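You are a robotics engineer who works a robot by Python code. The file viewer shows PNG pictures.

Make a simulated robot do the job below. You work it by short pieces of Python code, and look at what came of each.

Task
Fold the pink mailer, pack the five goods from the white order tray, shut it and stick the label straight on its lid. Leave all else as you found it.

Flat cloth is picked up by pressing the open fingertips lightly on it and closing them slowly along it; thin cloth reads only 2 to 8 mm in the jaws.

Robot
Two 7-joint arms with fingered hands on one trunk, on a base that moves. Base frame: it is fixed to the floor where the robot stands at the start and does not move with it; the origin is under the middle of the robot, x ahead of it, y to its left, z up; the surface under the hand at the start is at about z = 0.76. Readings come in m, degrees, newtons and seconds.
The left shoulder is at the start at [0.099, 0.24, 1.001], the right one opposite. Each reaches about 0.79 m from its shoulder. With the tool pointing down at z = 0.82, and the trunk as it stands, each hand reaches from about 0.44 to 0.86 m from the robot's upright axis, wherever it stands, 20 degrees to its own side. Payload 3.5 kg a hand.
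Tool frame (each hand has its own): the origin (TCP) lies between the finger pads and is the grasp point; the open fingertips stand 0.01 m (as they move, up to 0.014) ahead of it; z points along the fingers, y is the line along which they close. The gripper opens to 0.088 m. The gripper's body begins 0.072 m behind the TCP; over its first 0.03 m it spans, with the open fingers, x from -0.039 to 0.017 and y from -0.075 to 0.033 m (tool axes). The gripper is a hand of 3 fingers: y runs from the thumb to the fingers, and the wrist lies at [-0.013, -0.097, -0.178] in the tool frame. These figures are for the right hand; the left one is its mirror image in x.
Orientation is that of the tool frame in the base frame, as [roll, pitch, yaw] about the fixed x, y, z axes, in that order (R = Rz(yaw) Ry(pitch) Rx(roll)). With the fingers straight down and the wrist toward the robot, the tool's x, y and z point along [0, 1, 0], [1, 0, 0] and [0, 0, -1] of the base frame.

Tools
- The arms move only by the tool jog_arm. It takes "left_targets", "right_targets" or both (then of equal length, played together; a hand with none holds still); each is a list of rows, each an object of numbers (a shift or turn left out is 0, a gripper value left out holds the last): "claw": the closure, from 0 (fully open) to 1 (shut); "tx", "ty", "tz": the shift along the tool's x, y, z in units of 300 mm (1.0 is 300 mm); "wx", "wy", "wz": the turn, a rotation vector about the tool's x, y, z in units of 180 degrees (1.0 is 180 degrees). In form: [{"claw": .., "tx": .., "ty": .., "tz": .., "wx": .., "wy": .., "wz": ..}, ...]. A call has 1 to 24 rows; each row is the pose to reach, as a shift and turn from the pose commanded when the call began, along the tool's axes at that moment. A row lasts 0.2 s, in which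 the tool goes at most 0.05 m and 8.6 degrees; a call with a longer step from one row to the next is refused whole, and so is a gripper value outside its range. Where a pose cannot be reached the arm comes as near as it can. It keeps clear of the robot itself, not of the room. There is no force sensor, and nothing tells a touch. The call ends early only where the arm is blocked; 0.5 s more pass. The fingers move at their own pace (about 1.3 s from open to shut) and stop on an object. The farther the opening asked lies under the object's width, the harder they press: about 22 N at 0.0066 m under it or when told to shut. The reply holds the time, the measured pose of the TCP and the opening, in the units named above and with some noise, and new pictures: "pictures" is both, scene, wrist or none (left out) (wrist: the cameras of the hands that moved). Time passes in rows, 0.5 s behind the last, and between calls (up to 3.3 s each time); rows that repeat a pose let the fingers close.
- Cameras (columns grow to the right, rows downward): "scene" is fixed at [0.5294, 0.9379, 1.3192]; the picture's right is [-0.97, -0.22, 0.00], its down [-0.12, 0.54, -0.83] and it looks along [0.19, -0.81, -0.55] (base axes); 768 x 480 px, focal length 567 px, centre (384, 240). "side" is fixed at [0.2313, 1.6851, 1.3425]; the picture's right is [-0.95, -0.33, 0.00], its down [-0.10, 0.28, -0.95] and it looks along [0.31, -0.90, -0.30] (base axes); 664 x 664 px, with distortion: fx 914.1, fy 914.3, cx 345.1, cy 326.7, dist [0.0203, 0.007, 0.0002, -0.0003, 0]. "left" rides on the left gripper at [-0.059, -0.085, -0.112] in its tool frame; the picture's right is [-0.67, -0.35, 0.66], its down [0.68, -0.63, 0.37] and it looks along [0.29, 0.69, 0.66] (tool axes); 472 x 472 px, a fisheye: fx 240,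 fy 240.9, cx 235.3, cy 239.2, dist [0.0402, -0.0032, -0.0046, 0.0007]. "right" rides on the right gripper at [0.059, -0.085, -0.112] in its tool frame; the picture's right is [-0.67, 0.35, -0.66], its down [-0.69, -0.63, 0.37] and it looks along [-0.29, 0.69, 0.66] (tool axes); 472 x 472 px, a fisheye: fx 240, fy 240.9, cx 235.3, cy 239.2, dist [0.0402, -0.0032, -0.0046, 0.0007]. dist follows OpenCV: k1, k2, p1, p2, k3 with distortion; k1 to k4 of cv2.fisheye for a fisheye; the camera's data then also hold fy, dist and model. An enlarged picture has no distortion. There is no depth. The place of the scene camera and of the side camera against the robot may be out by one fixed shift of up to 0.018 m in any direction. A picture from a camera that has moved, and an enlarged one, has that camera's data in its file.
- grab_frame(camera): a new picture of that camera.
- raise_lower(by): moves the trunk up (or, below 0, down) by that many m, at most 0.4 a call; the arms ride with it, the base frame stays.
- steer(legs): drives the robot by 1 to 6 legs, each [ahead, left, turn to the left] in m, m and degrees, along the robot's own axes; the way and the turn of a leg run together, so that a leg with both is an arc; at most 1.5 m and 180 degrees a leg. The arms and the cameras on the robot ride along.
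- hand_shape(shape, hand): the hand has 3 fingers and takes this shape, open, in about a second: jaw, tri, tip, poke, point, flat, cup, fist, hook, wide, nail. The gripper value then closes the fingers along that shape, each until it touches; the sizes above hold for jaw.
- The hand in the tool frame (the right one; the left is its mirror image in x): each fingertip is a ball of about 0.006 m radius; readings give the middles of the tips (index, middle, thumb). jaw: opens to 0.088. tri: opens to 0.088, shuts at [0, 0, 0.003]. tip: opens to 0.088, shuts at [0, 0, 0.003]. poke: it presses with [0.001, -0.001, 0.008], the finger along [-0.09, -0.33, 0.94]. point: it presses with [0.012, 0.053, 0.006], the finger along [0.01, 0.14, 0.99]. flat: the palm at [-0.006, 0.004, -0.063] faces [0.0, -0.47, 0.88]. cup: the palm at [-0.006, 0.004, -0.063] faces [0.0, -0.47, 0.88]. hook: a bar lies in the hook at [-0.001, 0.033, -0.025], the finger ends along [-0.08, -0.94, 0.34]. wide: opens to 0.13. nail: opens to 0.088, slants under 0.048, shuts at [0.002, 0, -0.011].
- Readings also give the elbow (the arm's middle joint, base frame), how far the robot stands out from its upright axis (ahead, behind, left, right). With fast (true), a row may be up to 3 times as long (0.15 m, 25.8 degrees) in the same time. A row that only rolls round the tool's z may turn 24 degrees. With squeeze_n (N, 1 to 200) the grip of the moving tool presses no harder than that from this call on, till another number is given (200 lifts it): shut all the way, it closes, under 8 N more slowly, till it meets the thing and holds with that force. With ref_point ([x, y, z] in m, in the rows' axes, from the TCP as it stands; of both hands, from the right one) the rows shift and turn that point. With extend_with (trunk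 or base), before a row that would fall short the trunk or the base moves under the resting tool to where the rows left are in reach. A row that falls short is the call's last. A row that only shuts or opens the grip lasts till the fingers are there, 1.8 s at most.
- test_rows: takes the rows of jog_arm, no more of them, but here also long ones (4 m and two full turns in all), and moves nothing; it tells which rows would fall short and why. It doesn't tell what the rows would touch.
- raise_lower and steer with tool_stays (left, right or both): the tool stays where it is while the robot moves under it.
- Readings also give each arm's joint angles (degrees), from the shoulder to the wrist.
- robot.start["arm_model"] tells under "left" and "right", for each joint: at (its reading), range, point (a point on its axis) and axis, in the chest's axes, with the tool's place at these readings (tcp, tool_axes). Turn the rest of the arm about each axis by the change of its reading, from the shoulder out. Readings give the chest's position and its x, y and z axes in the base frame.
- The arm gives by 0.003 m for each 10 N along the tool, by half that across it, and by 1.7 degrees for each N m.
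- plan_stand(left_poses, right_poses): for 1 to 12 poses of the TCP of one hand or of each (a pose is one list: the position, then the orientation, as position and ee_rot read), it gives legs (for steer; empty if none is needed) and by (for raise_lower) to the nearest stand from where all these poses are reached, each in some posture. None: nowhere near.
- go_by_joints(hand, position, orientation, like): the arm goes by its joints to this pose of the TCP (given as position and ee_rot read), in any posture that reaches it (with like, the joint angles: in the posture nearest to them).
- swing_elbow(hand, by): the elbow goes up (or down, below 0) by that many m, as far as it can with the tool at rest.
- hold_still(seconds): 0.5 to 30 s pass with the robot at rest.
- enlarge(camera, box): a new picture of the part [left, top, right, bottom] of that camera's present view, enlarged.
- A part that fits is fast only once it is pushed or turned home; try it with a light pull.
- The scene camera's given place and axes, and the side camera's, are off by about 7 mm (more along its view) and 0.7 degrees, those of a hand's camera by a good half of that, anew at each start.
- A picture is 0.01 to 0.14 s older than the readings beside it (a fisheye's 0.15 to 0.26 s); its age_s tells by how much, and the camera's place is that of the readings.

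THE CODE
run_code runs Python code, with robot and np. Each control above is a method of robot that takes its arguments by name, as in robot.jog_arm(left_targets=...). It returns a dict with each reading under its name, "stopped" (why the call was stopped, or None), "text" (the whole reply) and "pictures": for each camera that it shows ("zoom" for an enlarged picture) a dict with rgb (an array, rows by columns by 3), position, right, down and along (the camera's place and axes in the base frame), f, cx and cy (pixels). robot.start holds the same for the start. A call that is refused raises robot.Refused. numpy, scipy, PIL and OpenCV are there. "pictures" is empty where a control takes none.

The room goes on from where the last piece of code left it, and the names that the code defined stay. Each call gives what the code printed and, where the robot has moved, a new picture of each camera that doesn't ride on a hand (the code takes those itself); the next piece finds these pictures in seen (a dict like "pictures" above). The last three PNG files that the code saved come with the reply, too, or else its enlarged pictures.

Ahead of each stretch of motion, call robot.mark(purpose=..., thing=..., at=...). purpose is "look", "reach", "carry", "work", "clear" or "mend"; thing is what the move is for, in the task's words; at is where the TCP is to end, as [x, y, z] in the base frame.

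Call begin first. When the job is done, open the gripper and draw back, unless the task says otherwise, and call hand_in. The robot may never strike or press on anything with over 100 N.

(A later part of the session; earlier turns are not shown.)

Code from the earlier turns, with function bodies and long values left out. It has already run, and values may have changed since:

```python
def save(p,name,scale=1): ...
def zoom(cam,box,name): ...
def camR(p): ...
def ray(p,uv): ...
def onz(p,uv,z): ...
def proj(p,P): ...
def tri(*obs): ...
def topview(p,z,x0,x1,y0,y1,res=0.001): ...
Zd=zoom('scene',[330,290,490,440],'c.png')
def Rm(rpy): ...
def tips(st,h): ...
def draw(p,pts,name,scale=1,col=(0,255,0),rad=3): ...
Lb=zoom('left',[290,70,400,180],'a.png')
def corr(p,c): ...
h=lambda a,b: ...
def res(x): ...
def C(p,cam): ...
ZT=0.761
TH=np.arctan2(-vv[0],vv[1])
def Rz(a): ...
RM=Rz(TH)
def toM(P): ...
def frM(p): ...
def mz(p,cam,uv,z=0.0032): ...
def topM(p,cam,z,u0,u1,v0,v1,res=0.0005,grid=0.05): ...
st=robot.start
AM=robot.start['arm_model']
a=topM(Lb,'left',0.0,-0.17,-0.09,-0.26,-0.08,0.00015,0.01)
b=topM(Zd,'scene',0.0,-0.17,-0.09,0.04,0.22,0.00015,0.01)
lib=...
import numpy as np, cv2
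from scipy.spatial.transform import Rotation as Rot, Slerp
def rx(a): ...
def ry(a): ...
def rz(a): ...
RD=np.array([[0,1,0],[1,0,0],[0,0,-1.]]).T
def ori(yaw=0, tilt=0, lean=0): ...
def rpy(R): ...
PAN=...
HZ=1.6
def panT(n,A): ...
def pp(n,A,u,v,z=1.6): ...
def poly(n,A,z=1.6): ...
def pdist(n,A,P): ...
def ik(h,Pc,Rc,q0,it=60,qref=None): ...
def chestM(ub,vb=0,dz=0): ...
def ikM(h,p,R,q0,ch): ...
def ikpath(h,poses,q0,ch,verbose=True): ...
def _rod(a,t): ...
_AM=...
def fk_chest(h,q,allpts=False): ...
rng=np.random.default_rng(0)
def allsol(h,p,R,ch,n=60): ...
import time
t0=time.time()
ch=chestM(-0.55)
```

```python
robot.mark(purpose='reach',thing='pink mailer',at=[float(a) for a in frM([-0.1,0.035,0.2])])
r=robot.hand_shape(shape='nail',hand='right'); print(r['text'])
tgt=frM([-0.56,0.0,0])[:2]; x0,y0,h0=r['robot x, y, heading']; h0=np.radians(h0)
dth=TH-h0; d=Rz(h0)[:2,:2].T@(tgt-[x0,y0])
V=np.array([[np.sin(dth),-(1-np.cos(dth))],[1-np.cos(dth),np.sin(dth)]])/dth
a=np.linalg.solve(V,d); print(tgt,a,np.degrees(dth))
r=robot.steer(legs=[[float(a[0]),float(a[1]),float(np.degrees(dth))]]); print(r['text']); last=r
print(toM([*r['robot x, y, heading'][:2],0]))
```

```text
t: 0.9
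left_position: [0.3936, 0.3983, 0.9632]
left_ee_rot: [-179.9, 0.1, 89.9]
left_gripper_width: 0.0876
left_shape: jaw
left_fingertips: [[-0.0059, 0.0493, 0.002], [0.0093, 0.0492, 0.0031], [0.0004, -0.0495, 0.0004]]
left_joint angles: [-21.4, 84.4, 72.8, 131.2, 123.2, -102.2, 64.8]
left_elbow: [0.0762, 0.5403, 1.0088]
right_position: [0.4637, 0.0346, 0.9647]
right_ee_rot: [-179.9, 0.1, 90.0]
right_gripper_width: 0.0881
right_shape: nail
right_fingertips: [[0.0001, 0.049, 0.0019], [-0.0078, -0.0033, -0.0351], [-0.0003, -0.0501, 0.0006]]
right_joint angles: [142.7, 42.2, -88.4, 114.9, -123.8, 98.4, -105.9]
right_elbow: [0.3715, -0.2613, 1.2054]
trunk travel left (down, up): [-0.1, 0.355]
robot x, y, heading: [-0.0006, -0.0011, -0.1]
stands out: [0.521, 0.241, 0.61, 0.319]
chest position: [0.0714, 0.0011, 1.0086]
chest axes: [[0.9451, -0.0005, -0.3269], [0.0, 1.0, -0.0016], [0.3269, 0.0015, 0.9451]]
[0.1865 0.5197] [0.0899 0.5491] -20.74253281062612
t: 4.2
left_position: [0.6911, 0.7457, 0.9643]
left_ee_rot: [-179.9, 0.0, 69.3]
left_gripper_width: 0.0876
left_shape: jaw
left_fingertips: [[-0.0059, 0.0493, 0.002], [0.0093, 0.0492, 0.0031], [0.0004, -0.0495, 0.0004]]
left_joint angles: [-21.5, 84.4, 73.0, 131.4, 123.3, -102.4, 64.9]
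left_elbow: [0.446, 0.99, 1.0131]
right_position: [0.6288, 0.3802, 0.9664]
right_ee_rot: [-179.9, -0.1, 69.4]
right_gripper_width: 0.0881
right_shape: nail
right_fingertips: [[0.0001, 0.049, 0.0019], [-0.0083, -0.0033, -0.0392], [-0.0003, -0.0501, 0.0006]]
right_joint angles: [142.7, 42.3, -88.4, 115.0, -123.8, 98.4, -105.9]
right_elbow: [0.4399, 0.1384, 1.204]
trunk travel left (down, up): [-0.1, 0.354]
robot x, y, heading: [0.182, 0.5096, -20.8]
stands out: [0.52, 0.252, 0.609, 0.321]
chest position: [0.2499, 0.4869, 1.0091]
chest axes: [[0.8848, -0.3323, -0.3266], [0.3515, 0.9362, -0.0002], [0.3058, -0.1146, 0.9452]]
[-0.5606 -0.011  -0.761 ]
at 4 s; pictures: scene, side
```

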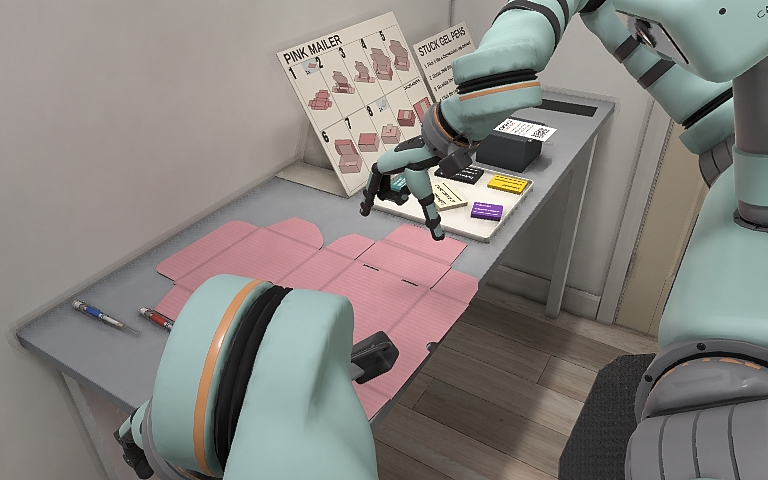

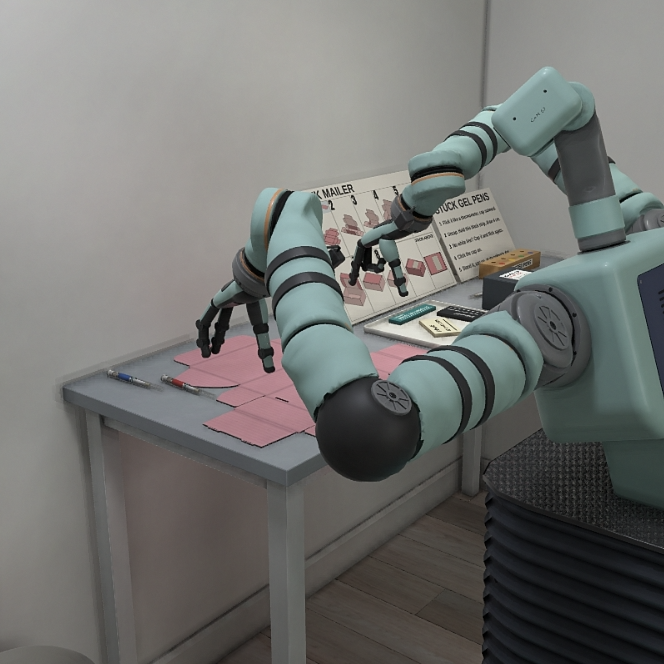

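```python
lib2=r'''
def meas(h,r=None):
    r=r or last
    return toM(r[h+'_position']),RM.T@Rm(r[h+'_ee_rot'])
def tipsM(h,r=None):
    r=r or last; p,R=meas(h,r); return p+np.array(r[h+'_fingertips'])@R.T
def sync(h): CMD[h]=meas(h)
def chest():
    return toM(last['chest position']),RM.T@np.array(last['chest axes']).T
def mkrows(h,poses):
    p0,R0=CMD[h]; rows=[]
    for p,R,c in poses:
        t=R0.T@(np.array(p)-p0)/0.3; w=Rot.from_matrix(R0.T@R).as_rotvec()/np.pi
        d=dict(tx=t[0],ty=t[1],tz=t[2],wx=w[0],wy=w[1],wz=w[2]); d={k:float(v) for k,v in d.items()}
        if c is not None: d['claw']=float(np.clip(c,0,1))
        rows.append(d)
    return rows
def ang(R1,R2): return np.degrees(Rot.from_matrix(R1.T@R2).magnitude())
def path(h,wps,step=0.035,astep=7.5,start=None,n=None,cstep=0.15):
    # wps: (p,R,claw[,step]); gives evenly paced poses through the waypoints
    p,R,c=start if start is not None else (*CMD[h],CLAW[h]); out=[]
    for w in wps:
        p2=np.array(w[0],float) if w[0] is not None else p; R2=w[1] if w[1] is not None else R; c2=w[2] if len(w)>2 and w[2] is not None else c
        s=w[3] if len(w)>3 else step
        k=int(max(1,np.ceil(np.linalg.norm(p2-p)/s-1e-6),np.ceil(ang(R,R2)/astep-1e-6),np.ceil(abs(c2-c)/cstep-1e-6)))
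        sl=Slerp([0,1],Rot.from_matrix([R,R2]))
        for i in range(1,k+1): out.append((p+(p2-p)*i/k,sl(i/k).as_matrix(),c+(c2-c)*i/k))
        p,R,c=p2,R2,c2
    return out
def state():
    for h in('left','right'):
        p,R=meas(h); print(h,'p',np.round(p*1000,1),'dev',np.round((p-CMD[h][0])*1000,1),'rot dev %.1f'%ang(R,CMD[h][1]),'w',last[h+'_gripper_width'],'q',last[h+'_joint angles'],'elb',np.round(toM(last[h+'_elbow']),2),'\n    tips',np.round(tipsM(h)*1000,1).tolist())
def play(left=None,right=None,quiet=False,**kw):
    global last
    P={'left':left,'right':right}; P={h:list(v) for h,v in P.items() if v}
    n=max(len(v) for v in P.values())
    for h in P: P[h]+=[P[h][-1]]*(n-len(P[h]))
    k=int(np.ceil(n/24)); m=int(np.ceil(n/k))
    for i in range(0,n,m):
        a={h+'_targets':mkrows(h,P[h][i:i+m]) for h in P}
        last=robot.jog_arm(**a,**kw)
        for h in P: e=P[h][i:i+m][-1]; CMD[h]=(np.array(e[0],float),e[1]); CLAW[h]=e[2]
        if last['stopped']:
            print('STOPPED',last['stopped']); print(last['text']); state(); raise RuntimeError('stopped')
    if not quiet: state()
    return last
def test(left=None,right=None):
    a={}
    P={'left':left,'right':right}; P={h:list(v) for h,v in P.items() if v}
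    n=max(len(v) for v in P.values())
    for h in P:
        P[h]+=[P[h][-1]]*(n-len(P[h])); v=P[h]
        if n>24: v=[v[int(round(i))] for i in np.linspace(0,n-1,24)]
        a[h+'_targets']=mkrows(h,[(w[0],w[1],None) for w in v])
    r=robot.test_rows(**a); print(r['text']); return r
def mark(purpose,thing,p): robot.mark(purpose=purpose,thing=thing,at=[round(float(a),4) for a in frM(p)])
def gbj(h,p,R,like=None):
    global last
    kw=dict(hand=h,position=[float(a) for a in frM(p)],orientation=[float(a) for a in rpy(RM@R)])
    if like is not None: kw['like']=[float(a) for a in like]
    last=robot.go_by_joints(**kw); print(last['stopped']); CMD[h]=(np.array(p,float),R); state()
def grab(cam): return robot.grab_frame(camera=cam)['pictures'][cam]
def zoomM(cam,p,half,name=None):
    f=grab(cam); uv=proj(C(f,cam),frM(p))[0]; H,W=f['rgb'].shape[:2]
    hw=half*W/H if W>H else half
    x0=np.clip(uv[0]-hw,0,W-2*hw); y0=np.clip(uv[1]-half,0,H-2*half)
    z=robot.enlarge(camera=cam,box=[int(x0),int(y0),int(x0+2*hw),int(y0+2*half)])['pictures']['zoom']
    if name: save(z,name,2 if cam in('left','right') else 1)
    return z
def overlay(p,cam,A,name,scale=1,only=None,z=3.2,extra=None):
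    im=p['rgb'].copy()
    if scale!=1: im=cv2.resize(im,None,fx=scale,fy=scale,interpolation=cv2.INTER_CUBIC)
    q=C(p,cam)
    for n in (only or PAN):
        Q=poly(n,A,z); Q=np.vstack([Q,Q[:1]]); Q=np.vstack([np.linspace(Q[i],Q[i+1],8) for i in range(len(Q)-1)])
        uv=(proj(q,frM(Q))+0.5)*scale-0.5
        if np.abs(uv).max()<2e4: cv2.polylines(im,[np.round(uv*8).astype(np.int32)],False,(0,255,0),1,cv2.LINE_AA,3)
    if extra is not None:
        for uv in proj(q,frM(np.array(extra))): cv2.circle(im,(int(round(uv[0]*scale)),int(round(uv[1]*scale))),3,(0,255,255),1)
    if name: save(im,name)
    return im
'''
exec(lib2)
CMD={}; CLAW={'left':0.0,'right':0.0}; sync('left'); sync('right'); state()
r=test(left=[((0,0.08,0.12),ori(-80),0),((0,0.035,0.01),ori(-90),0),((0,0.035,0.01),ori(-90,0,-25),0)])
print({k:v for k,v in r.items() if k not in('text','pictures')})
for yaw in (0,20,40):
    r=test(right=[((-0.13,-0.07,0.1),ori(yaw,20),0),((-0.12,-0.07,-0.005),ori(yaw,25),0),((-0.03,-0.07,0.06),ori(yaw,10),0)])
L1=grab('left'); R1=grab('right'); overlay(L1,'left',{},'a.png',2); overlay(R1,'right',{},'b.png',2)
```

```text
left p [-168.9  390.8  203.3] dev [0. 0. 0.] rot dev 0.0 w 0.0876 q [-21.5, 84.4, 73.0, 131.4, 123.3, -102.4, 64.9] elb [-0.48  0.53  0.25] 
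    tips [[-119.6, 385.0, 201.2], [-119.7, 400.2, 200.1], [-218.4, 391.1, 203.0]]
right p [-97.   27.  205.4] dev [0. 0. 0.] rot dev 0.0 w 0.0881 q [142.7, 42.3, -88.4, 115.0, -123.8, 98.4, -105.9] elb [-0.19 -0.27  0.44] 
    tips [[-48.0, 27.3, 203.4], [-100.2, 18.7, 244.6], [-147.1, 26.5, 204.9]]
every row is in reach
left fingertips at the last pose, as now bent (base frame): [[0.699, 0.31, 0.772], [0.711, 0.304, 0.765], [0.739, 0.401, 0.771]]
{'stopped': None, 'every row is in reach': '', 'left fingertips at the last pose, as now bent (base frame)': [[0.699, 0.31, 0.772], [0.711, 0.304, 0.765], [0.739, 0.401, 0.771]]}
right hand would fall short: row 1, 2, 3 (row 1: joint 4 at its end (1 is at the shoulder); short by 0.023 m and 3.0 degrees; another posture of the arm reaches the last pose; with extend_with the robot looks for a place from which the rows are in reach)
right fingertips at the last pose, as now bent (base frame): [[0.702, 0.25, 0.828], [0.645, 0.263, 0.859], [0.611, 0.284, 0.812]]
right hand would fall short: row 1, 2, 3 (row 1: joint 4 at its end (1 is at the shoulder); short by 0.045 m and 9.0 degrees; another posture of the arm reaches the last pose; with extend_with the robot looks for a place from which the rows are in reach)
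right fingertips at the last pose, as now bent (base frame): [[0.705, 0.266, 0.828], [0.647, 0.259, 0.86], [0.608, 0.268, 0.812]]
right hand would fall short: row 1, 2, 3 (row 1: joint 4 at its end (1 is at the shoulder); short by 0.048 m and 14.0 degrees; another posture of the arm reaches the last pose; with extend_with the robot looks for a place from which the rows are in reach)
right fingertips at the last pose, as now bent (base frame): [[0.703, 0.283, 0.828], [0.65, 0.256, 0.86], [0.61, 0.251, 0.812]]
at 4 s; pictures: scene, side, a.png, b.png
```

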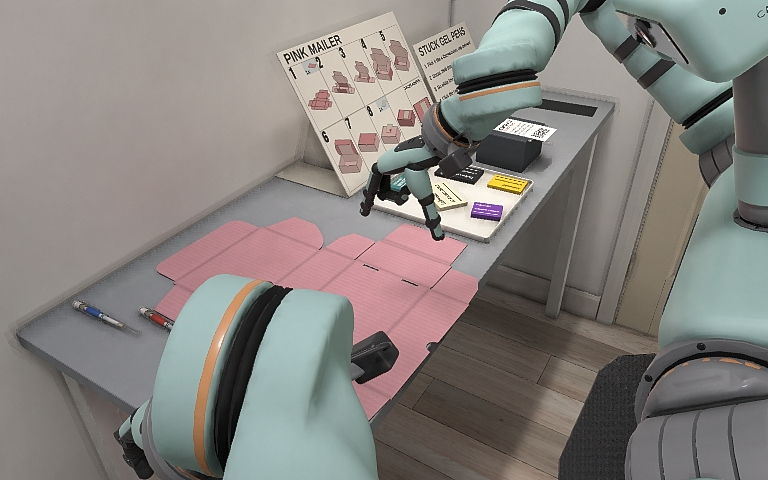

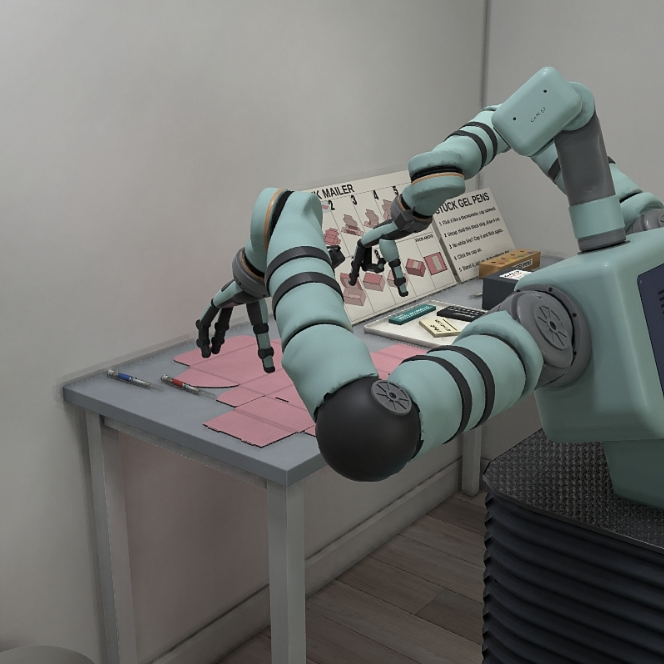

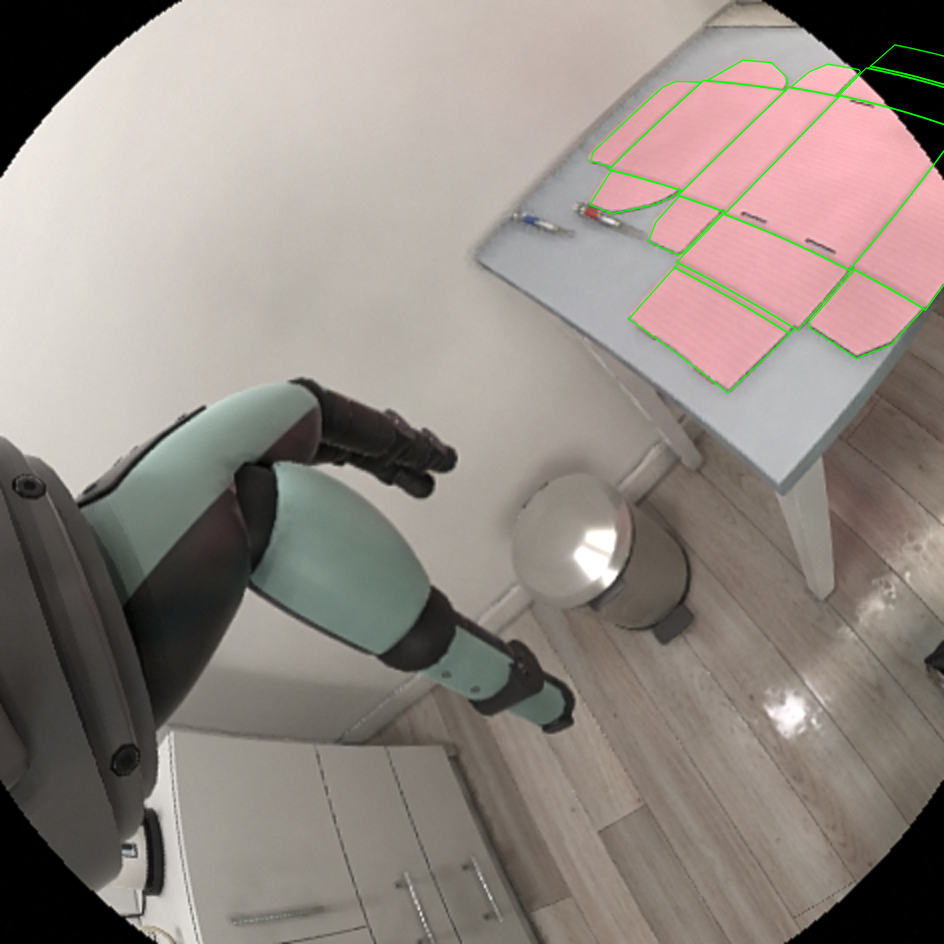

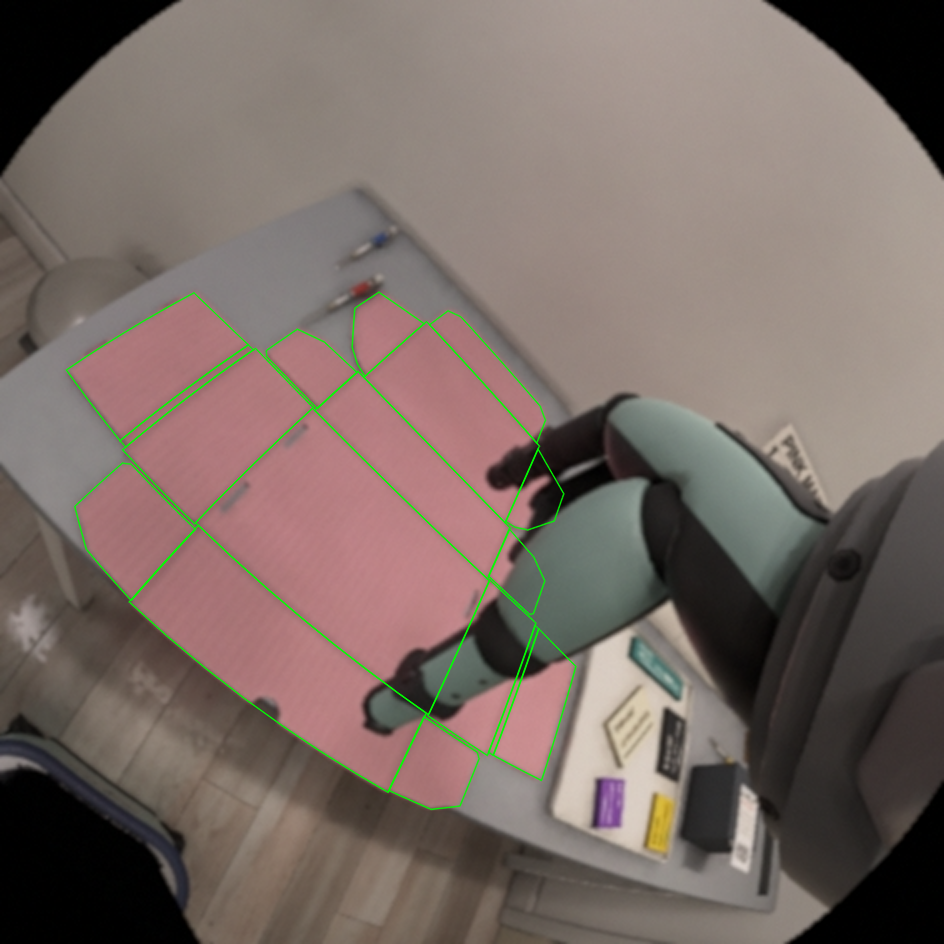

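```python
for yaw,tilt,v in ((0,25,-0.06),(0,30,-0.08),(-15,30,-0.08),(15,30,-0.08)):
    print(yaw,tilt,v)
    r=test(right=[((-0.135,v+0.02,0.045),ori(yaw,tilt-5),0),((-0.135,v,-0.01),ori(yaw,tilt),0),((-0.115,v,-0.01),ori(yaw,tilt),0),((-0.11,v,0.04),ori(yaw,tilt),0),((-0.07,v,0.065),ori(yaw,tilt-10),0),((-0.02,v,0.06),ori(yaw,0),0)])
```

```text
0 25 -0.06
right hand would fall short: row 2, 3, 4 (row 2: the arm would meet the robot's body; short by 0.037 m and 4.0 degrees; another posture of the arm reaches the last pose; with extend_with the robot looks for a place from which the rows are in reach)
right fingertips at the last pose, as now bent (base frame): [[0.715, 0.255, 0.82], [0.664, 0.266, 0.861], [0.623, 0.29, 0.821]]
0 30 -0.08
right hand would fall short: row 2, 3, 4, 5 (row 2: the arm would meet the robot's body; short by 0.058 m and 5.0 degrees; another posture of the arm reaches the last pose; with extend_with the robot looks for a place from which the rows are in reach)
right fingertips at the last pose, as now bent (base frame): [[0.708, 0.237, 0.82], [0.657, 0.248, 0.861], [0.616, 0.272, 0.821]]
-15 30 -0.08
right hand would fall short: row 2, 3, 4 (row 2: the arm would meet the robot's body; short by 0.038 m and 4.0 degrees; another posture of the arm reaches the last pose; with extend_with the robot looks for a place from which the rows are in reach)
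right fingertips at the last pose, as now bent (base frame): [[0.702, 0.225, 0.82], [0.655, 0.249, 0.861], [0.622, 0.283, 0.821]]
15 30 -0.08
right hand would fall short: row 1, 2, 3, 4, 5, 6 (row 1: joint 4, 5 at its end (1 is at the shoulder); short by 0.053 m and 8.0 degrees; another posture of the arm reaches the last pose; with extend_with the robot looks for a place from which the rows are in reach)
right fingertips at the last pose, as now bent (base frame): [[0.711, 0.249, 0.82], [0.659, 0.246, 0.861], [0.613, 0.259, 0.821]]
at 4 s; pictures: scene, side
```

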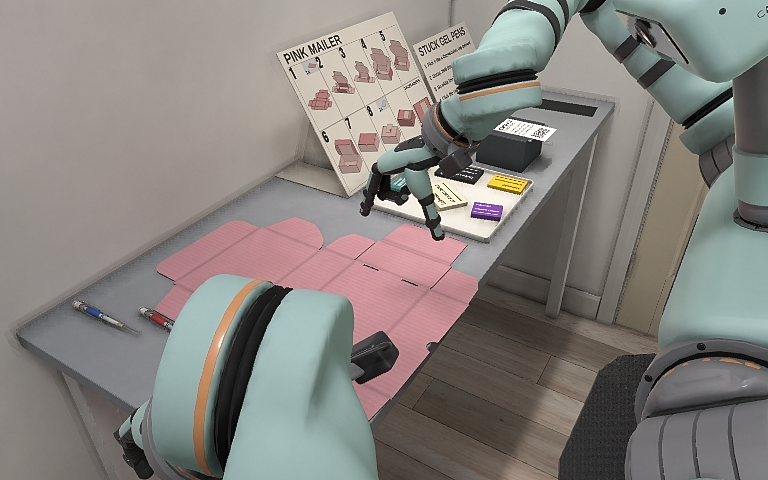

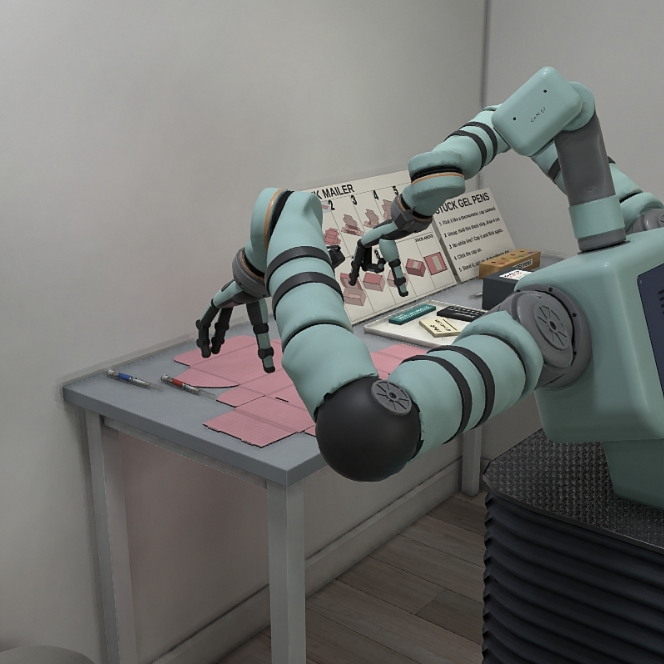

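```python
def P6(p,R): return [float(a) for a in frM(p)]+[float(a) for a in rpy(RM@R)]
rp=[((-0.135,-0.08,-0.01),ori(0,30)),((-0.135,-0.08,-0.01),ori(20,30)),((-0.11,-0.08,0.04),ori(10,30)),((0.1,-0.17,0.01),ori(90)),((0.1,-0.12,0.04),ori(45)),((-0.11,-0.17,0.04),ori(45)),((0,-0.035,0.012),ori(90)),((-0.06,-0.21,0.01),ori(0,10)),((0,-0.14,0.12),ori(90))]
lp=[((0,0.035,0.01),ori(-90)),((-0.06,0.21,0.01),ori(0,10)),((0,0.14,0.12),ori(-90))]
print(robot.plan_stand(left_poses=[P6(*a) for a in lp],right_poses=[P6(*a) for a in rp])['text'])
print(robot.plan_stand(right_poses=[P6(*a) for a in rp[:3]])['text'])
ch=chest(); print(ch)
for dz in (0,0.1,0.2):
    c2=(ch[0]+[0,0,dz],ch[1]); print('dz',dz)
    for p,R in rp:
        s=allsol('right',p,R,c2,30); print('  ',p,[(round(m),np.round(q).astype(int).tolist(),round(e[2],2)) for m,q,e in s[:2]])
```

```text
legs: [[0.075, -0.15, 0.0]]
by: 0.0
legs: []
by: 0.1
(array([-0.4891, -0.0081,  0.2481]), array([[ 0.9451, -0.0046,  0.3266],
       [ 0.0043,  1.    ,  0.0017],
       [-0.3266, -0.0002,  0.9452]]))
dz 0
   (-0.135, -0.08, -0.01) [(3, [18, 14, -47, 141, 106, 101, -169], np.float64(-0.06)), (3, [122, 21, -129, 141, 85, -146, -140], np.float64(0.3))]
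   (-0.135, -0.08, -0.01) []
   (-0.11, -0.08, 0.04) []
   (0.1, -0.17, 0.01) [(54, [98, 51, -83, 56, -69, 77, 83], np.float64(0.24)), (49, [76, 33, -17, 55, 114, -115, -30], np.float64(0.13))]
   (0.1, -0.12, 0.04) [(59, [96, 57, -74, 85, 101, -55, 21], np.float64(0.25)), (37, [66, 14, 3, 84, 72, -117, 17], np.float64(0.06))]
   (-0.11, -0.17, 0.04) [(13, [-48, 134, 57, 131, -122, 32, -142], np.float64(0.36)), (11, [-43, 136, 51, 131, 73, -29, 56], np.float64(0.37))]
   (0, -0.035, 0.012) [(51, [77, 40, -47, 89, 113, -84, -11], np.float64(0.14)), (47, [92, 49, -72, 89, -91, 63, 125], np.float64(0.22))]
   (-0.06, -0.21, 0.01) [(7, [30, -5, 6, 137, 35, -124, 39], np.float64(-0.05)), (6, [37, 48, -21, 138, 57, -114, 91], np.float64(0.04))]
   (0, -0.14, 0.12) [(49, [119, 69, -98, 94, -58, 63, 106], np.float64(0.35)), (33, [73, 44, -19, 93, -131, 120, 102], np.float64(0.14))]
dz 0.1
   (-0.135, -0.08, -0.01) [(19, [-5, 0, -35, 125, -36, -54, 54], np.float64(0.05)), (18, [11, 19, -49, 126, 107, 80, -143], np.float64(0.04))]
   (-0.135, -0.08, -0.01) [(15, [4, 21, -35, 129, -11, -51, 47], np.float64(0.05)), (14, [84, 43, -121, 130, 117, 112, -96], np.float64(0.25))]
   (-0.11, -0.08, 0.04) [(11, [-1, -4, -27, 133, -9, -58, 26], np.float64(0.05)), (10, [20, 27, -45, 134, 125, 82, -152], np.float64(0.06))]
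   (0.1, -0.17, 0.01) [(43, [88, 42, -79, 45, -71, 74, 75], np.float64(0.28)), (42, [72, 29, -21, 44, 107, -101, -48], np.float64(0.2))]
   (0.1, -0.12, 0.04) [(65, [76, 47, -59, 79, 87, -57, 16], np.float64(0.25)), (20, [66, 37, -36, 78, -142, 74, 152], np.float64(0.19))]
   (-0.11, -0.17, 0.04) [(14, [24, 12, 1, 130, 76, -124, 22], np.float64(0.04)), (13, [36, 60, -31, 131, 70, -76, 39], np.float64(0.18))]
   (0, -0.035, 0.012) [(57, [68, 34, -48, 81, 104, -77, -22], np.float64(0.19)), (15, [55, -8, 11, 80, 74, -131, -23], np.float64(0.11))]
   (-0.06, -0.21, 0.01) [(17, [16, 0, -1, 127, 23, -92, 32], np.float64(0.03)), (2, [18, -21, 12, 128, 145, 89, 136], np.float64(0.05))]
   (0, -0.14, 0.12) [(51, [87, 63, -68, 93, -85, 68, 111], np.float64(0.33)), (45, [63, 43, -24, 92, 119, -107, -11], np.float64(0.2))]
dz 0.2
   (-0.135, -0.08, -0.01) [(38, [8, 16, -46, 106, -45, -62, 93], np.float64(0.14)), (25, [50, 33, -94, 107, 0, -112, 147], np.float64(0.21))]
   (-0.135, -0.08, -0.01) [(35, [2, 18, -35, 109, -32, -29, 56], np.float64(0.15)), (34, [17, 34, -55, 110, 117, 50, -115], np.float64(0.17))]
   (-0.11, -0.08, 0.04) [(28, [10, 21, -42, 116, -28, -55, 72], np.float64(0.15)), (27, [50, 42, -85, 117, -7, -95, 128], np.float64(0.23))]
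   (0.1, -0.17, 0.01) []
   (0.1, -0.12, 0.04) [(64, [79, 42, -80, 66, 90, -34, 5], np.float64(0.34)), (52, [60, 29, -34, 65, 71, -61, -1], np.float64(0.25))]
   (-0.11, -0.17, 0.04) [(24, [83, 68, -108, 120, 19, -35, 85], np.float64(0.41)), (15, [16, -8, 10, 118, 55, -108, -14], np.float64(0.14))]
   (0, -0.035, 0.012) [(56, [84, 34, -91, 66, -70, 40, 106], np.float64(0.34)), (40, [80, 34, -84, 66, 124, -44, -49], np.float64(0.32))]
   (-0.06, -0.21, 0.01) [(31, [25, 44, -39, 113, 15, -71, 83], np.float64(0.2)), (27, [10, 4, -5, 112, 13, -66, 29], np.float64(0.13))]
   (0, -0.14, 0.12) [(36, [81, 58, -76, 87, 128, -57, -43], np.float64(0.39)), (22, [112, 53, -125, 86, -22, 35, 79], np.float64(0.49))]
at 4 s; pictures: scene, side
```

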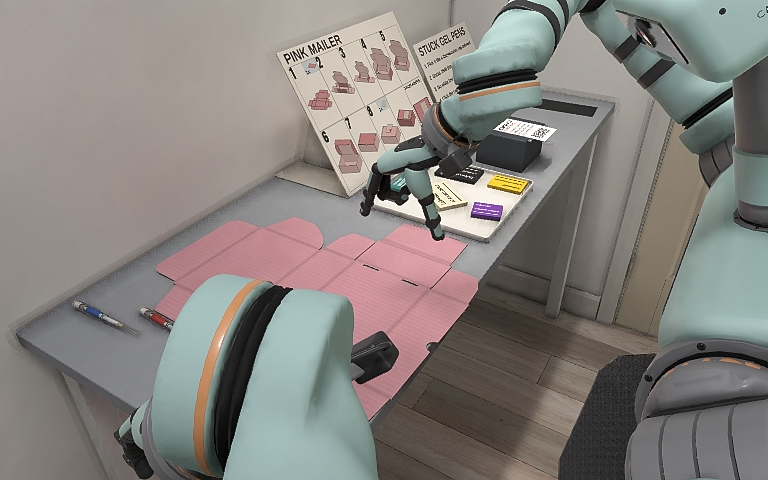

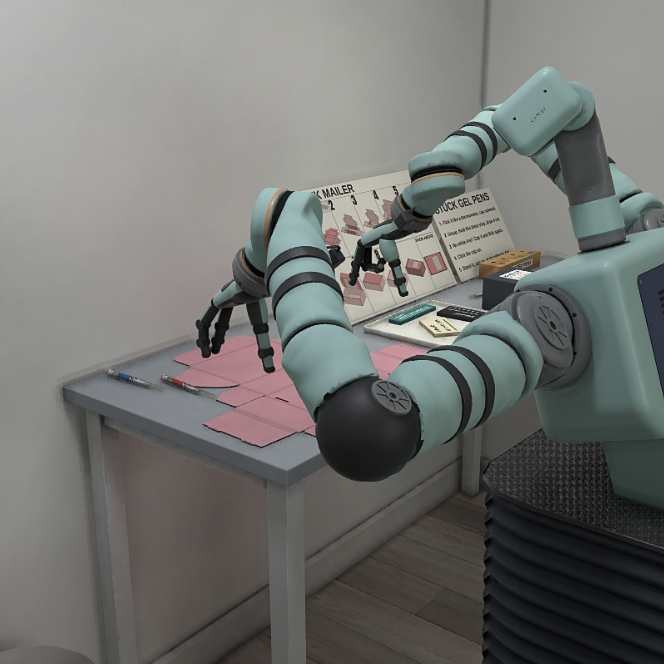

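```python
mark('reach','pink mailer',(-0.1,0.03,0.2))
last=robot.raise_lower(by=0.12,tool_stays='both'); print(last['text']); sync('left'); sync('right'); state(); print(chest())
r=test(left=[((0,0.08,0.12),ori(-80),0),((0,0.035,0.01),ori(-90),0),((0,0.035,0.01),ori(-90,0,-25),0)])
for yaw,tilt,v in ((0,30,-0.08),(20,30,-0.08)):
    r=test(right=[((-0.135,v+0.02,0.045),ori(yaw,tilt-5),0),((-0.135,v,-0.01),ori(yaw,tilt),0),((-0.115,v,-0.01),ori(yaw,tilt),0),((-0.11,v,0.04),ori(yaw,tilt),0),((-0.07,v,0.065),ori(yaw,tilt-10),0),((-0.02,v,0.06),ori(yaw,0),0),((-0.11,-0.17,0.04),ori(45),0),((0.1,-0.17,0.01),ori(90),0)])
```

```text
t: 6.6
left_position: [0.6925, 0.7468, 0.9621]
left_ee_rot: [-179.9, 0.1, 69.4]
left_gripper_width: 0.0876
left_shape: jaw
left_fingertips: [[-0.0059, 0.0493, 0.002], [0.0093, 0.0492, 0.0031], [0.0004, -0.0495, 0.0004]]
left_joint angles: [-17.1, 84.8, 26.8, 130.2, 88.1, -74.5, 58.4]
left_elbow: [0.4091, 1.0034, 1.1228]
right_position: [0.6296, 0.3819, 0.964]
right_ee_rot: [-179.8, 0.0, 69.4]
right_gripper_width: 0.0881
right_shape: nail
right_fingertips: [[0.0001, 0.049, 0.0019], [-0.0083, -0.0033, -0.0392], [-0.0003, -0.0501, 0.0006]]
right_joint angles: [117.7, 31.8, -99.2, 109.6, -138.4, 85.0, -94.1]
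right_elbow: [0.4381, 0.1605, 1.2688]
trunk travel left (down, up): [-0.22, 0.234]
robot x, y, heading: [0.1819, 0.5094, -20.8]
stands out: [0.521, 0.252, 0.61, 0.308]
chest position: [0.1996, 0.5066, 1.1427]
chest axes: [[0.9259, -0.3479, -0.1472], [0.3515, 0.9362, -0.0017], [0.1384, -0.0502, 0.9891]]
left p [-168.   392.3  201.1] dev [0. 0. 0.] rot dev 0.0 w 0.0876 q [-17.1, 84.8, 26.8, 130.2, 88.1, -74.5, 58.4] elb [-0.52  0.53  0.36] 
    tips [[-118.6, 386.6, 199.0], [-118.8, 401.8, 197.9], [-217.5, 392.5, 200.8]]
right p [-96.9  28.9 203. ] dev [0. 0. 0.] rot dev 0.0 w 0.0881 q [117.7, 31.8, -99.2, 109.6, -138.4, 85.0, -94.1] elb [-0.2  -0.25  0.51] 
    tips [[-47.9, 29.2, 200.9], [-100.0, 20.6, 242.2], [-147.0, 28.4, 202.6]]
(array([-0.5431, -0.0075,  0.3817]), array([[ 0.9891, -0.0046,  0.1472],
       [ 0.0043,  1.    ,  0.0023],
       [-0.1472, -0.0017,  0.9891]]))
left hand would fall short: row 3 (row 3: the arm is stretched; short by 0.001 m and 10.0 degrees; the last pose is in reach with the trunk moved by -0.1 m; with extend_with the robot looks for a place from which the rows are in reach)
left fingertips at the last pose, as now bent (base frame): [[0.697, 0.309, 0.774], [0.709, 0.304, 0.767], [0.737, 0.4, 0.773]]
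right hand would fall short: row 1, 2, 3, 4, 5, 6, 8 (row 1: the arm would meet the robot's body; short by 0.062 m and 8.0 degrees; the last pose is in reach with the trunk moved by -0.15 m; with extend_with the robot looks for a place from which the rows are in reach)
right fingertips at the last pose, as now bent (base frame): [[0.76, 0.171, 0.772], [0.749, 0.12, 0.813], [0.725, 0.079, 0.773]]
right hand would fall short: row 1, 2, 3, 4, 5, 6, 7, 8 (row 1: joint 5 at its end (1 is at the shoulder); short by 0.098 m and 17.0 degrees; the last pose is in reach with the trunk moved by -0.15 m; with extend_with the robot looks for a place from which the rows are in reach)
right fingertips at the last pose, as now bent (base frame): [[0.76, 0.171, 0.772], [0.749, 0.12, 0.813], [0.725, 0.079, 0.773]]
at 7 s; pictures: scene, side
```

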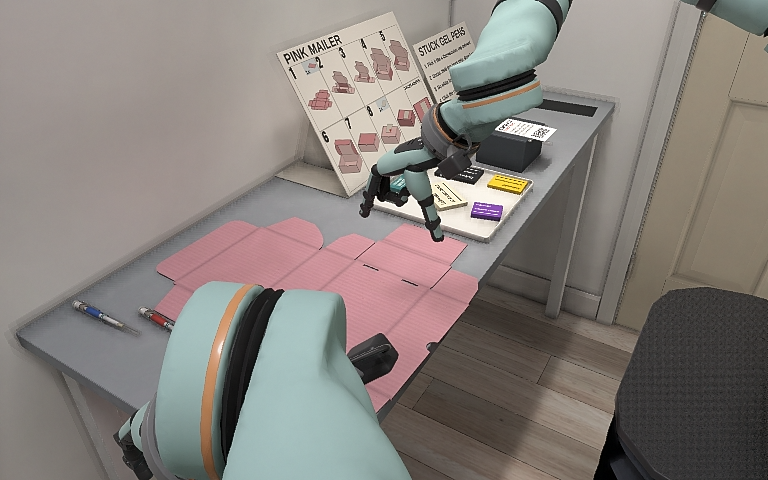

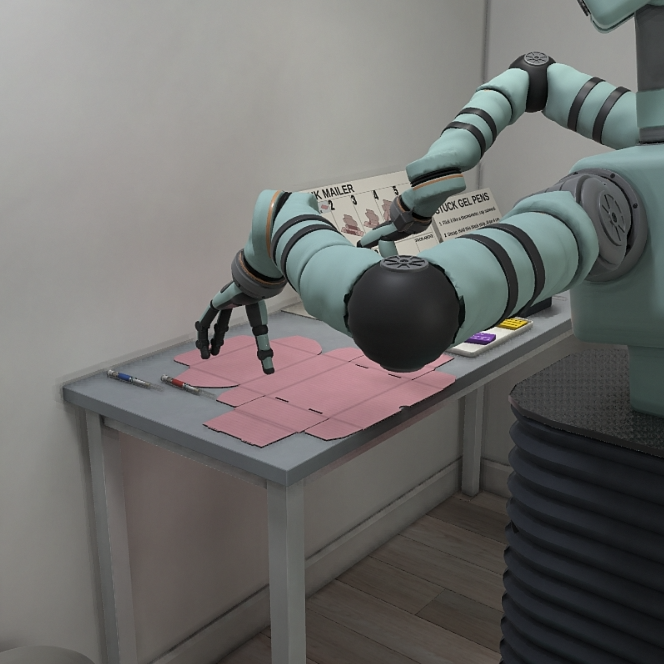

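```python
def track_step(h,Pc,Rc,q,it=8,gain=1.0):
    rg=np.array(AM[h]['range']); mid=rg.mean(1); hw=(rg[:,1]-rg[:,0])/2; q=q.copy()
    for k in range(it):
        P,R,pts,ax=fk_chest(h,q,True)
        e=np.r_[Pc-P,0.25*Rot.from_matrix(Rc@R.T).as_rotvec()]
        J=np.vstack([np.cross(ax,P-pts).T,0.25*ax.T])
        dq=np.degrees(J.T@np.linalg.solve(J@J.T+2e-5*np.eye(6),e))
        if k<it-3:
            n=np.linalg.svd(J)[2][-1]; x=(q-mid)/hw; g=x/np.maximum(1-x*x,0.02)**2/hw
            dq-=n*np.clip(gain*100*(n@g),-2,2)
        dq*=min(1,10/max(1e-9,np.abs(dq).max()))
        q=np.clip(q+dq,rg[:,0]+1,rg[:,1]-1)
    P,R=fk_chest(h,q); return q,np.linalg.norm(np.r_[Pc-P,0.25*Rot.from_matrix(Rc@R.T).as_rotvec()])
def emul(h,poses,q0,ch,verbose=True,nseg=8):
    q=np.array(q0,float); c,A=ch; P,R=fk_chest(h,q); P=c+A@P; R=A@R; rg=np.array(AM[h]['range']); out=[]
    for w in poses:
        p2,R2=np.array(w[0],float),w[1]; sl=Slerp([0,1],Rot.from_matrix([R,R2])); em=0; mm=999
        for s in np.linspace(0,1,nseg+1)[1:]:
            q,e=track_step(h,A.T@(P+s*(p2-P)-c),A.T@sl(s).as_matrix(),q); em=max(em,e); mm=min(mm,np.min(np.r_[q-rg[:,0],rg[:,1]-q]))
        P,R=p2,R2; out.append((em,mm))
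        if verbose: print('    ',np.round(P,3),'err %.3f marg %.0f'%(em,mm),np.round(q),'elbow',np.round(c+A@fk_chest(h,q,True)[2][3],2))
    return q,out
ch=chest()
seq=[((-0.135,-0.08,0.03),ori(10,30)),((-0.115,-0.08,-0.01),ori(10,30)),((-0.02,-0.08,0.06),ori(10,0)),((-0.11,-0.17,0.04),ori(45)),((-0.03,-0.1,0.04),ori(80)),((0.02,-0.17,0.01),ori(90)),((-0.05,-0.12,0.04),ori(45,0,0)),((-0.135,-0.2,-0.01),ori(0,30)),((-0.08,-0.14,0.12),ori(70)),((-0.08,-0.1,0.02),ori(90)),((0.05,-0.37,0.01),ori(55)),((-0.04,-0.48,0.01),ori(95))]
for m,q,e in allsol('right',*seq[0],ch,40)[:6]:
    print(round(m),np.round(q),np.round(e,2)); emul('right',seq,q,ch)
```

```text
-0.32  0.08]
     [-0.115 -0.08  -0.01 ] err 0.000 marg 24 [  8.  19. -41. 111. -20. -56.  69.] elbow [-0.48 -0.33  0.09]
     [-0.02 -0.08  0.06] err 0.000 marg 32 [  40.   16.  -28.   98.   42. -101.   63.] elbow [-0.31 -0.29  0.14]
     [-0.11 -0.17  0.04] err 0.000 marg 29 [ 29.  48. -32. 115.  70. -74.  25.] elbow [-0.37 -0.45  0.19]
     [-0.03 -0.1   0.04] err 0.000 marg 32 [ 53.  36. -43.  80. 101. -77. -22.] elbow [-0.27 -0.37  0.22]
     [ 0.02 -0.17  0.01] err 0.000 marg 48 [ 57.  29. -32.  50. 111. -91. -51.] elbow [-0.24 -0.33  0.23]
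     [-0.05 -0.12  0.04] err 0.000 marg 43 [ 42.  40. -39. 101.  69. -73.  26.] elbow [-0.31 -0.4   0.19]
     [-0.135 -0.2   -0.01 ] err 0.000 marg 24 [ -6.  23. -26. 119. -20. -49.  65.] elbow [-0.56 -0.36  0.1 ]
     [-0.08 -0.14  0.12] err 0.000 marg 19 [ 58.  59. -52. 107. 102. -65.   0.] elbow [-0.29 -0.46  0.3 ]
     [-0.08 -0.1   0.02] err 0.000 marg 39 [ 52.  42. -52.  88. 106. -71. -30.] elbow [-0.27 -0.39  0.23]
     [ 0.05 -0.37  0.01] err 0.000 marg 38 [ 52.  44. -26.  40. 111. -78. -48.] elbow [-0.27 -0.41  0.25]
     [-0.04 -0.48  0.01] err 0.014 marg 5 [  62.   45.   -2.    7.  104. -120.  -89.] elbow [-0.25 -0.41  0.3 ]
22 [  13.   27.  -49.  122.  127.   71. -140.] [-0.46 -0.36  0.1 ]
     [-0.135 -0.08   0.03 ] err 0.000 marg 22 [  32.   39.  -69.  122.  124.   87. -124.] elbow [-0.36 -0.4   0.15]
     [-0.115 -0.08  -0.01 ] err 0.000 marg 23 [  35.   38.  -73.  112.  124.   81. -114.] elbow [-0.35 -0.4   0.16]
     [-0.02 -0.08  0.06] err 0.012 marg 1 [  43.   21.  -34.   98.  163.   99. -171.] elbow [-0.3  -0.31  0.16]
     [-0.11 -0.17  0.04] err 0.257 marg 1 [  41.   64.  -48.  128.  163.   68. -170.] elbow [-0.34 -0.49  0.27]
     [-0.03 -0.1   0.04] err 0.291 marg 1 [  90.   46. -107.   81.  147.  -31.  -54.] elbow [-0.21 -0.36  0.38]
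     [ 0.02 -0.17  0.01] err 0.000 marg 22 [ 62.  35. -51.  50. 124. -81. -55.] elbow [-0.24 -0.35  0.25]
     [-0.05 -0.12  0.04] err 0.000 marg 43 [ 49.  47. -51. 101.  69. -63.  30.] elbow [-0.29 -0.42  0.23]
     [-0.135 -0.2   -0.01 ] err 0.000 marg 24 [ -3.  30. -32. 119. -21. -54.  76.] elbow [-0.54 -0.39  0.11]
     [-0.08 -0.14  0.12] err 0.000 marg 19 [ 62.  62. -58. 107. 103. -60.  -1.] elbow [-0.28 -0.46  0.32]
     [-0.08 -0.1   0.02] err 0.000 marg 39 [ 54.  43. -55.  88. 107. -69. -30.] elbow [-0.27 -0.4   0.24]
     [ 0.05 -0.37  0.01] err 0.000 marg 38 [ 53.  44. -27.  40. 112. -77. -49.] elbow [-0.27 -0.41  0.25]
     [-0.04 -0.48  0.01] err 0.014 marg 5 [  62.   45.   -3.    7.  104. -120.  -89.] elbow [-0.25 -0.41  0.3 ]
22 [ 25.  36. -62. 122.  -8. -82.  98.] [-0.39 -0.4   0.13]
     [-0.135 -0.08   0.03 ] err 0.000 marg 22 [ 17.  31. -53. 122. -12. -75.  85.] elbow [-0.43 -0.38  0.11]
     [-0.115 -0.08  -0.01 ] err 0.000 marg 23 [ 14.  26. -49. 112. -19. -63.  82.] elbow [-0.45 -0.36  0.1 ]
     [-0.02 -0.08  0.06] err 0.000 marg 32 [ 42.  20. -33.  98.  45. -99.  67.] elbow [-0.3  -0.31  0.15]
     [-0.11 -0.17  0.04] err 0.000 marg 29 [ 31.  51. -36. 115.  69. -71.  27.] elbow [-0.37 -0.46  0.2 ]
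     [-0.03 -0.1   0.04] err 0.000 marg 32 [ 54.  37. -45.  80. 102. -75. -23.] elbow [-0.26 -0.37  0.22]
     [ 0.02 -0.17  0.01] err 0.000 marg 48 [ 57.  30. -33.  50. 111. -91. -51.] elbow [-0.24 -0.33  0.23]
     [-0.05 -0.12  0.04] err 0.000 marg 43 [ 42.  40. -40. 101.  69. -73.  26.] elbow [-0.31 -0.4   0.19]
     [-0.135 -0.2   -0.01 ] err 0.000 marg 24 [ -6.  24. -26. 119. -20. -49.  65.] elbow [-0.55 -0.36  0.1 ]
     [-0.08 -0.14  0.12] err 0.000 marg 19 [ 58.  59. -52. 107. 102. -65.   0.] elbow [-0.29 -0.46  0.3 ]
     [-0.08 -0.1   0.02] err 0.000 marg 39 [ 52.  42. -52.  88. 106. -71. -30.] elbow [-0.27 -0.39  0.23]
     [ 0.05 -0.37  0.01] err 0.000 marg 38 [ 52.  44. -26.  40. 111. -78. -48.] elbow [-0.27 -0.41  0.25]
     [-0.04 -0.48  0.01] err 0.014 marg 5 [  62.   45.   -2.    7.  104. -120.  -89.] elbow [-0.25 -0.41  0.3 ]
22 [  79.   37. -118.  122.  129.  113.  -91.] [-0.21 -0.34  0.3 ]
     [-0.135 -0.08   0.03 ] err 0.000 marg 21 [  50.   43.  -88.  123.  124.   99. -112.] elbow [-0.29 -0.4   0.21]
     [-0.115 -0.08  -0.01 ] err 0.000 marg 23 [  41.   40.  -79.  112.  124.   85. -110.] elbow [-0.33 -0.4   0.17]
     [-0.02 -0.08  0.06] err 0.012 marg 1 [  43.   21.  -34.   98.  163.   99. -171.] elbow [-0.3  -0.31  0.16]
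     [-0.11 -0.17  0.04] err 0.257 marg 1 [  41.   64.  -48.  128.  163.   68. -170.] elbow [-0.34 -0.49  0.27]
     [-0.03 -0.1   0.04] err 0.291 marg 1 [  90.   46. -107.   81.  147.  -31.  -54.] elbow [-0.21 -0.36  0.38]
     [ 0.02 -0.17  0.01] err 0.000 marg 22 [ 62.  35. -51.  50. 124. -81. -55.] elbow [-0.24 -0.35  0.25]
     [-0.05 -0.12  0.04] err 0.000 marg 43 [ 49.  47. -51. 101.  69. -63.  30.] elbow [-0.29 -0.42  0.23]
     [-0.135 -0.2   -0.01 ] err 0.000 marg 24 [ -3.  30. -32. 119. -21. -54.  76.] elbow [-0.54 -0.39  0.11]
     [-0.08 -0.14  0.12] err 0.000 marg 19 [ 62.  62. -58. 107. 103. -60.  -1.] elbow [-0.28 -0.46  0.32]
     [-0.08 -0.1   0.02] err 0.000 marg 39 [ 54.  43. -55.  88. 107. -69. -30.] elbow [-0.27 -0.4   0.24]
     [ 0.05 -0.37  0.01] err 0.000 marg 38 [ 53.  44. -27.  40. 112. -77. -49.] elbow [-0.27 -0.41  0.25]
     [-0.04 -0.48  0.01] err 0.014 marg 5 [  62.   45.   -3.    7.  104. -120.  -89.] elbow [-0.25 -0.41  0.3 ]
5 [-15. -18. -19. 120. 158.  41. 157.] [-0.59 -0.15  0.1 ]
     [-0.135 -0.08   0.03 ] err 0.000 marg 8 [-13. -14. -20. 120. 155.  42. 163.] elbow [-0.58 -0.16  0.1 ]
     [-0.115 -0.08  -0.01 ] err 0.000 marg 5 [-10. -14. -16. 110. 158.  34. 167.] elbow [-0.57 -0.17  0.09]
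     [-0.02 -0.08  0.06] err 0.000 marg 7 [ 32. -11.  -4.  98. 138. 101. 152.] elbow [-0.37 -0.17  0.12]
     [-0.11 -0.17  0.04] err 0.000 marg 9 [ 21. -14.  17. 115. 150. 125.  86.] elbow [-0.42 -0.18  0.09]
     [-0.03 -0.1   0.04] err 0.000 marg 9 [ 47. -13.  27.  80. 146. 132.  53.] elbow [-0.31 -0.16  0.15]
     [ 0.02 -0.17  0.01] err 0.000 marg 10 [ 65.  -6.  59.  50. 130. 125.  29.] elbow [-0.24 -0.19  0.22]
     [-0.05 -0.12  0.04] err 0.000 marg 5 [ 32. -18.  19. 100. 149. 114.  93.] elbow [-0.38 -0.15  0.12]
     [-0.135 -0.2   -0.01 ] err 0.049 marg 1 [-14.  -5.  -7. 119. 163.  35. 171.] elbow [-0.6  -0.22  0.09]
     [-0.08 -0.14  0.12] err 0.310 marg 1 [ 37.  41. -12. 127. 163. 109. 128.] elbow [-0.33 -0.42  0.19]
     [-0.08 -0.1   0.02] err 0.148 marg 1 [ 38. -12.  19.  87. 146. 142.  41.] elbow [-0.34 -0.17  0.13]
     [ 0.05 -0.37  0.01] err 0.000 marg 12 [ 70.  14.  88.  41. 127. 105.  46.] elbow [-0.22 -0.29  0.25]
     [-0.04 -0.48  0.01] err 0.020 marg 6 [ 67.  41.  90.   8. 109. 121.   4.] elbow [-0.25 -0.42  0.29]
2 [  83.   34. -122.  122.   27. -115.  170.] [-0.2  -0.32  0.32]
     [-0.135 -0.08   0.03 ] err 0.000 marg 8 [ 45.  43. -83. 123.   2. -96. 123.] elbow [-0.31 -0.4   0.19]
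     [-0.115 -0.08  -0.01 ] err 0.000 marg 23 [ 27.  35. -64. 112. -14. -75. 102.] elbow [-0.38 -0.39  0.13]
     [-0.02 -0.08  0.06] err 0.000 marg 31 [ 48.  28. -42.  99.  50. -95.  76.] elbow [-0.28 -0.34  0.18]
     [-0.11 -0.17  0.04] err 0.000 marg 28 [ 36.  56. -44. 116.  68. -64.  30.] elbow [-0.35 -0.47  0.23]
     [-0.03 -0.1   0.04] err 0.000 marg 32 [ 56.  39. -49.  80. 104. -71. -23.] elbow [-0.26 -0.38  0.24]
     [ 0.02 -0.17  0.01] err 0.000 marg 48 [ 58.  30. -35.  50. 113. -90. -51.] elbow [-0.24 -0.34  0.23]
     [-0.05 -0.12  0.04] err 0.000 marg 43 [ 42.  41. -41. 101.  69. -72.  26.] elbow [-0.31 -0.4   0.2 ]
     [-0.135 -0.2   -0.01 ] err 0.000 marg 24 [ -6.  24. -27. 119. -20. -49.  66.] elbow [-0.55 -0.36  0.1 ]
     [-0.08 -0.14  0.12] err 0.000 marg 19 [ 58.  60. -53. 107. 102. -64.  -0.] elbow [-0.29 -0.46  0.3 ]
     [-0.08 -0.1   0.02] err 0.000 marg 39 [ 52.  42. -52.  88. 107. -71. -30.] elbow [-0.27 -0.39  0.23]
     [ 0.05 -0.37  0.01] err 0.000 marg 38 [ 52.  44. -26.  40. 111. -77. -49.] elbow [-0.27 -0.41  0.25]
     [-0.04 -0.48  0.01] err 0.014 marg 5 [  62.   45.   -2.    7.  104. -120.  -89.] elbow [-0.25 -0.41  0.3 ]
at 7 s; pictures: none, as the robot has not moved
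```

```python
pt,Rt_=np.array([-0.135,-0.08,0.085]),ori(10,20)
q1,e,pts=ikM('right',pt,Rt_,[25,36,-55,122,5,-75,80],ch); print(q1,e,pts[3])
q0=np.array(last['right_joint angles'])
for s in np.linspace(0,1,11):
    P,R,pts,_=fk_chest('right',q0+s*(q1-q0),True); print(np.round(ch[0]+ch[1]@P,3),np.round((ch[1]@R)[:,2],2),np.round(ch[0]+ch[1]@pts[5],2),np.round(ch[0]+ch[1]@pts[3],2))
```

```text
[ 24.4775  28.9321 -46.6256 130.7813  17.2631 -97.4815  81.9322] 7.015908312246818e-06 [-0.3913 -0.3653  0.1192]
[-0.099  0.027  0.205] [ 0.  0. -1.] [-0.2   0.01  0.38] [-0.2  -0.25  0.5 ]
[-0.181  0.082  0.168] [-0.37  0.35 -0.86] [-0.21  0.01  0.36] [-0.19 -0.26  0.46]
[-0.254  0.133  0.181] [-0.59  0.66 -0.47] [-0.22  0.    0.33] [-0.18 -0.27  0.41]
[-0.292  0.169  0.23 ] [-0.52  0.85  0.03] [-0.23 -0.    0.32] [-0.19 -0.28  0.36]
[-0.284  0.184  0.288] [-0.17  0.89  0.43] [-0.24 -0.01  0.3 ] [-0.2  -0.3   0.32]
[-0.239  0.174  0.327] [0.31 0.78 0.55] [-0.24 -0.02  0.29] [-0.21 -0.31  0.27]
[-0.177  0.141  0.329] [0.73 0.57 0.37] [-0.25 -0.04  0.27] [-0.24 -0.32  0.23]
[-0.122  0.093  0.294] [ 0.94  0.35 -0.01] [-0.26 -0.06  0.26] [-0.27 -0.34  0.2 ]
[-0.094  0.035  0.23 ] [ 0.89  0.18 -0.42] [-0.26 -0.07  0.25] [-0.3  -0.35  0.16]
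[-0.099 -0.024  0.155] [ 0.65  0.09 -0.75] [-0.27 -0.1   0.23] [-0.35 -0.36  0.14]
[-0.135 -0.08   0.085] [ 0.34  0.06 -0.94] [-0.28 -0.12  0.22] [-0.39 -0.37  0.12]
at 7 s; pictures: none, as the robot has not moved
```

```python
mark('reach','front wall of the pink mailer',pt)
gbj('right',pt,Rt_,like=q1)
Lp=path('left',[((-0.04,0.2,0.13),ori(-50),0,0.048),((0.005,0.045,0.05),ori(-90,1.3),0,0.045),((0.005,0.035,0.016),ori(-90,1.3),0,0.02)],astep=8.4)
Rp=path('right',[((-0.15,-0.08,0.03),ori(10,30),0.5,0.015)],cstep=0.1)
print(len(Lp),len(Rp)); r=test(left=Lp,right=Rp)
```

```text
None
left p [-170.   392.4  201. ] dev [-2.1  0.1 -0.1] rot dev 0.0 w 0.0876 q [-17.2, 84.9, 27.2, 130.1, 88.5, -74.5, 58.2] elb [-0.52  0.53  0.36] 
    tips [[-120.7, 386.7, 198.9], [-120.9, 401.9, 197.8], [-219.5, 392.6, 200.7]]
right p [-134.   -80.5   84.6] dev [ 1.  -0.5 -0.4] rot dev 0.3 w 0.0881 q [24.5, 29.3, -46.8, 131.5, 17.3, -97.8, 82.0] elb [-0.39 -0.37  0.12] 
    tips [[-88.1, -72.2, 99.7], [-148.9, -91.5, 120.3], [-180.0, -89.2, 66.8]]
13 5
every row is in reach
left fingertips at the last pose, as now bent (base frame): [[0.702, 0.307, 0.778], [0.715, 0.301, 0.777], [0.743, 0.398, 0.777]]
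right fingertips at the last pose, as now bent (base frame): [[0.584, 0.291, 0.814], [0.518, 0.295, 0.823], [0.499, 0.307, 0.765]]
at 11 s; pictures: scene, side
```

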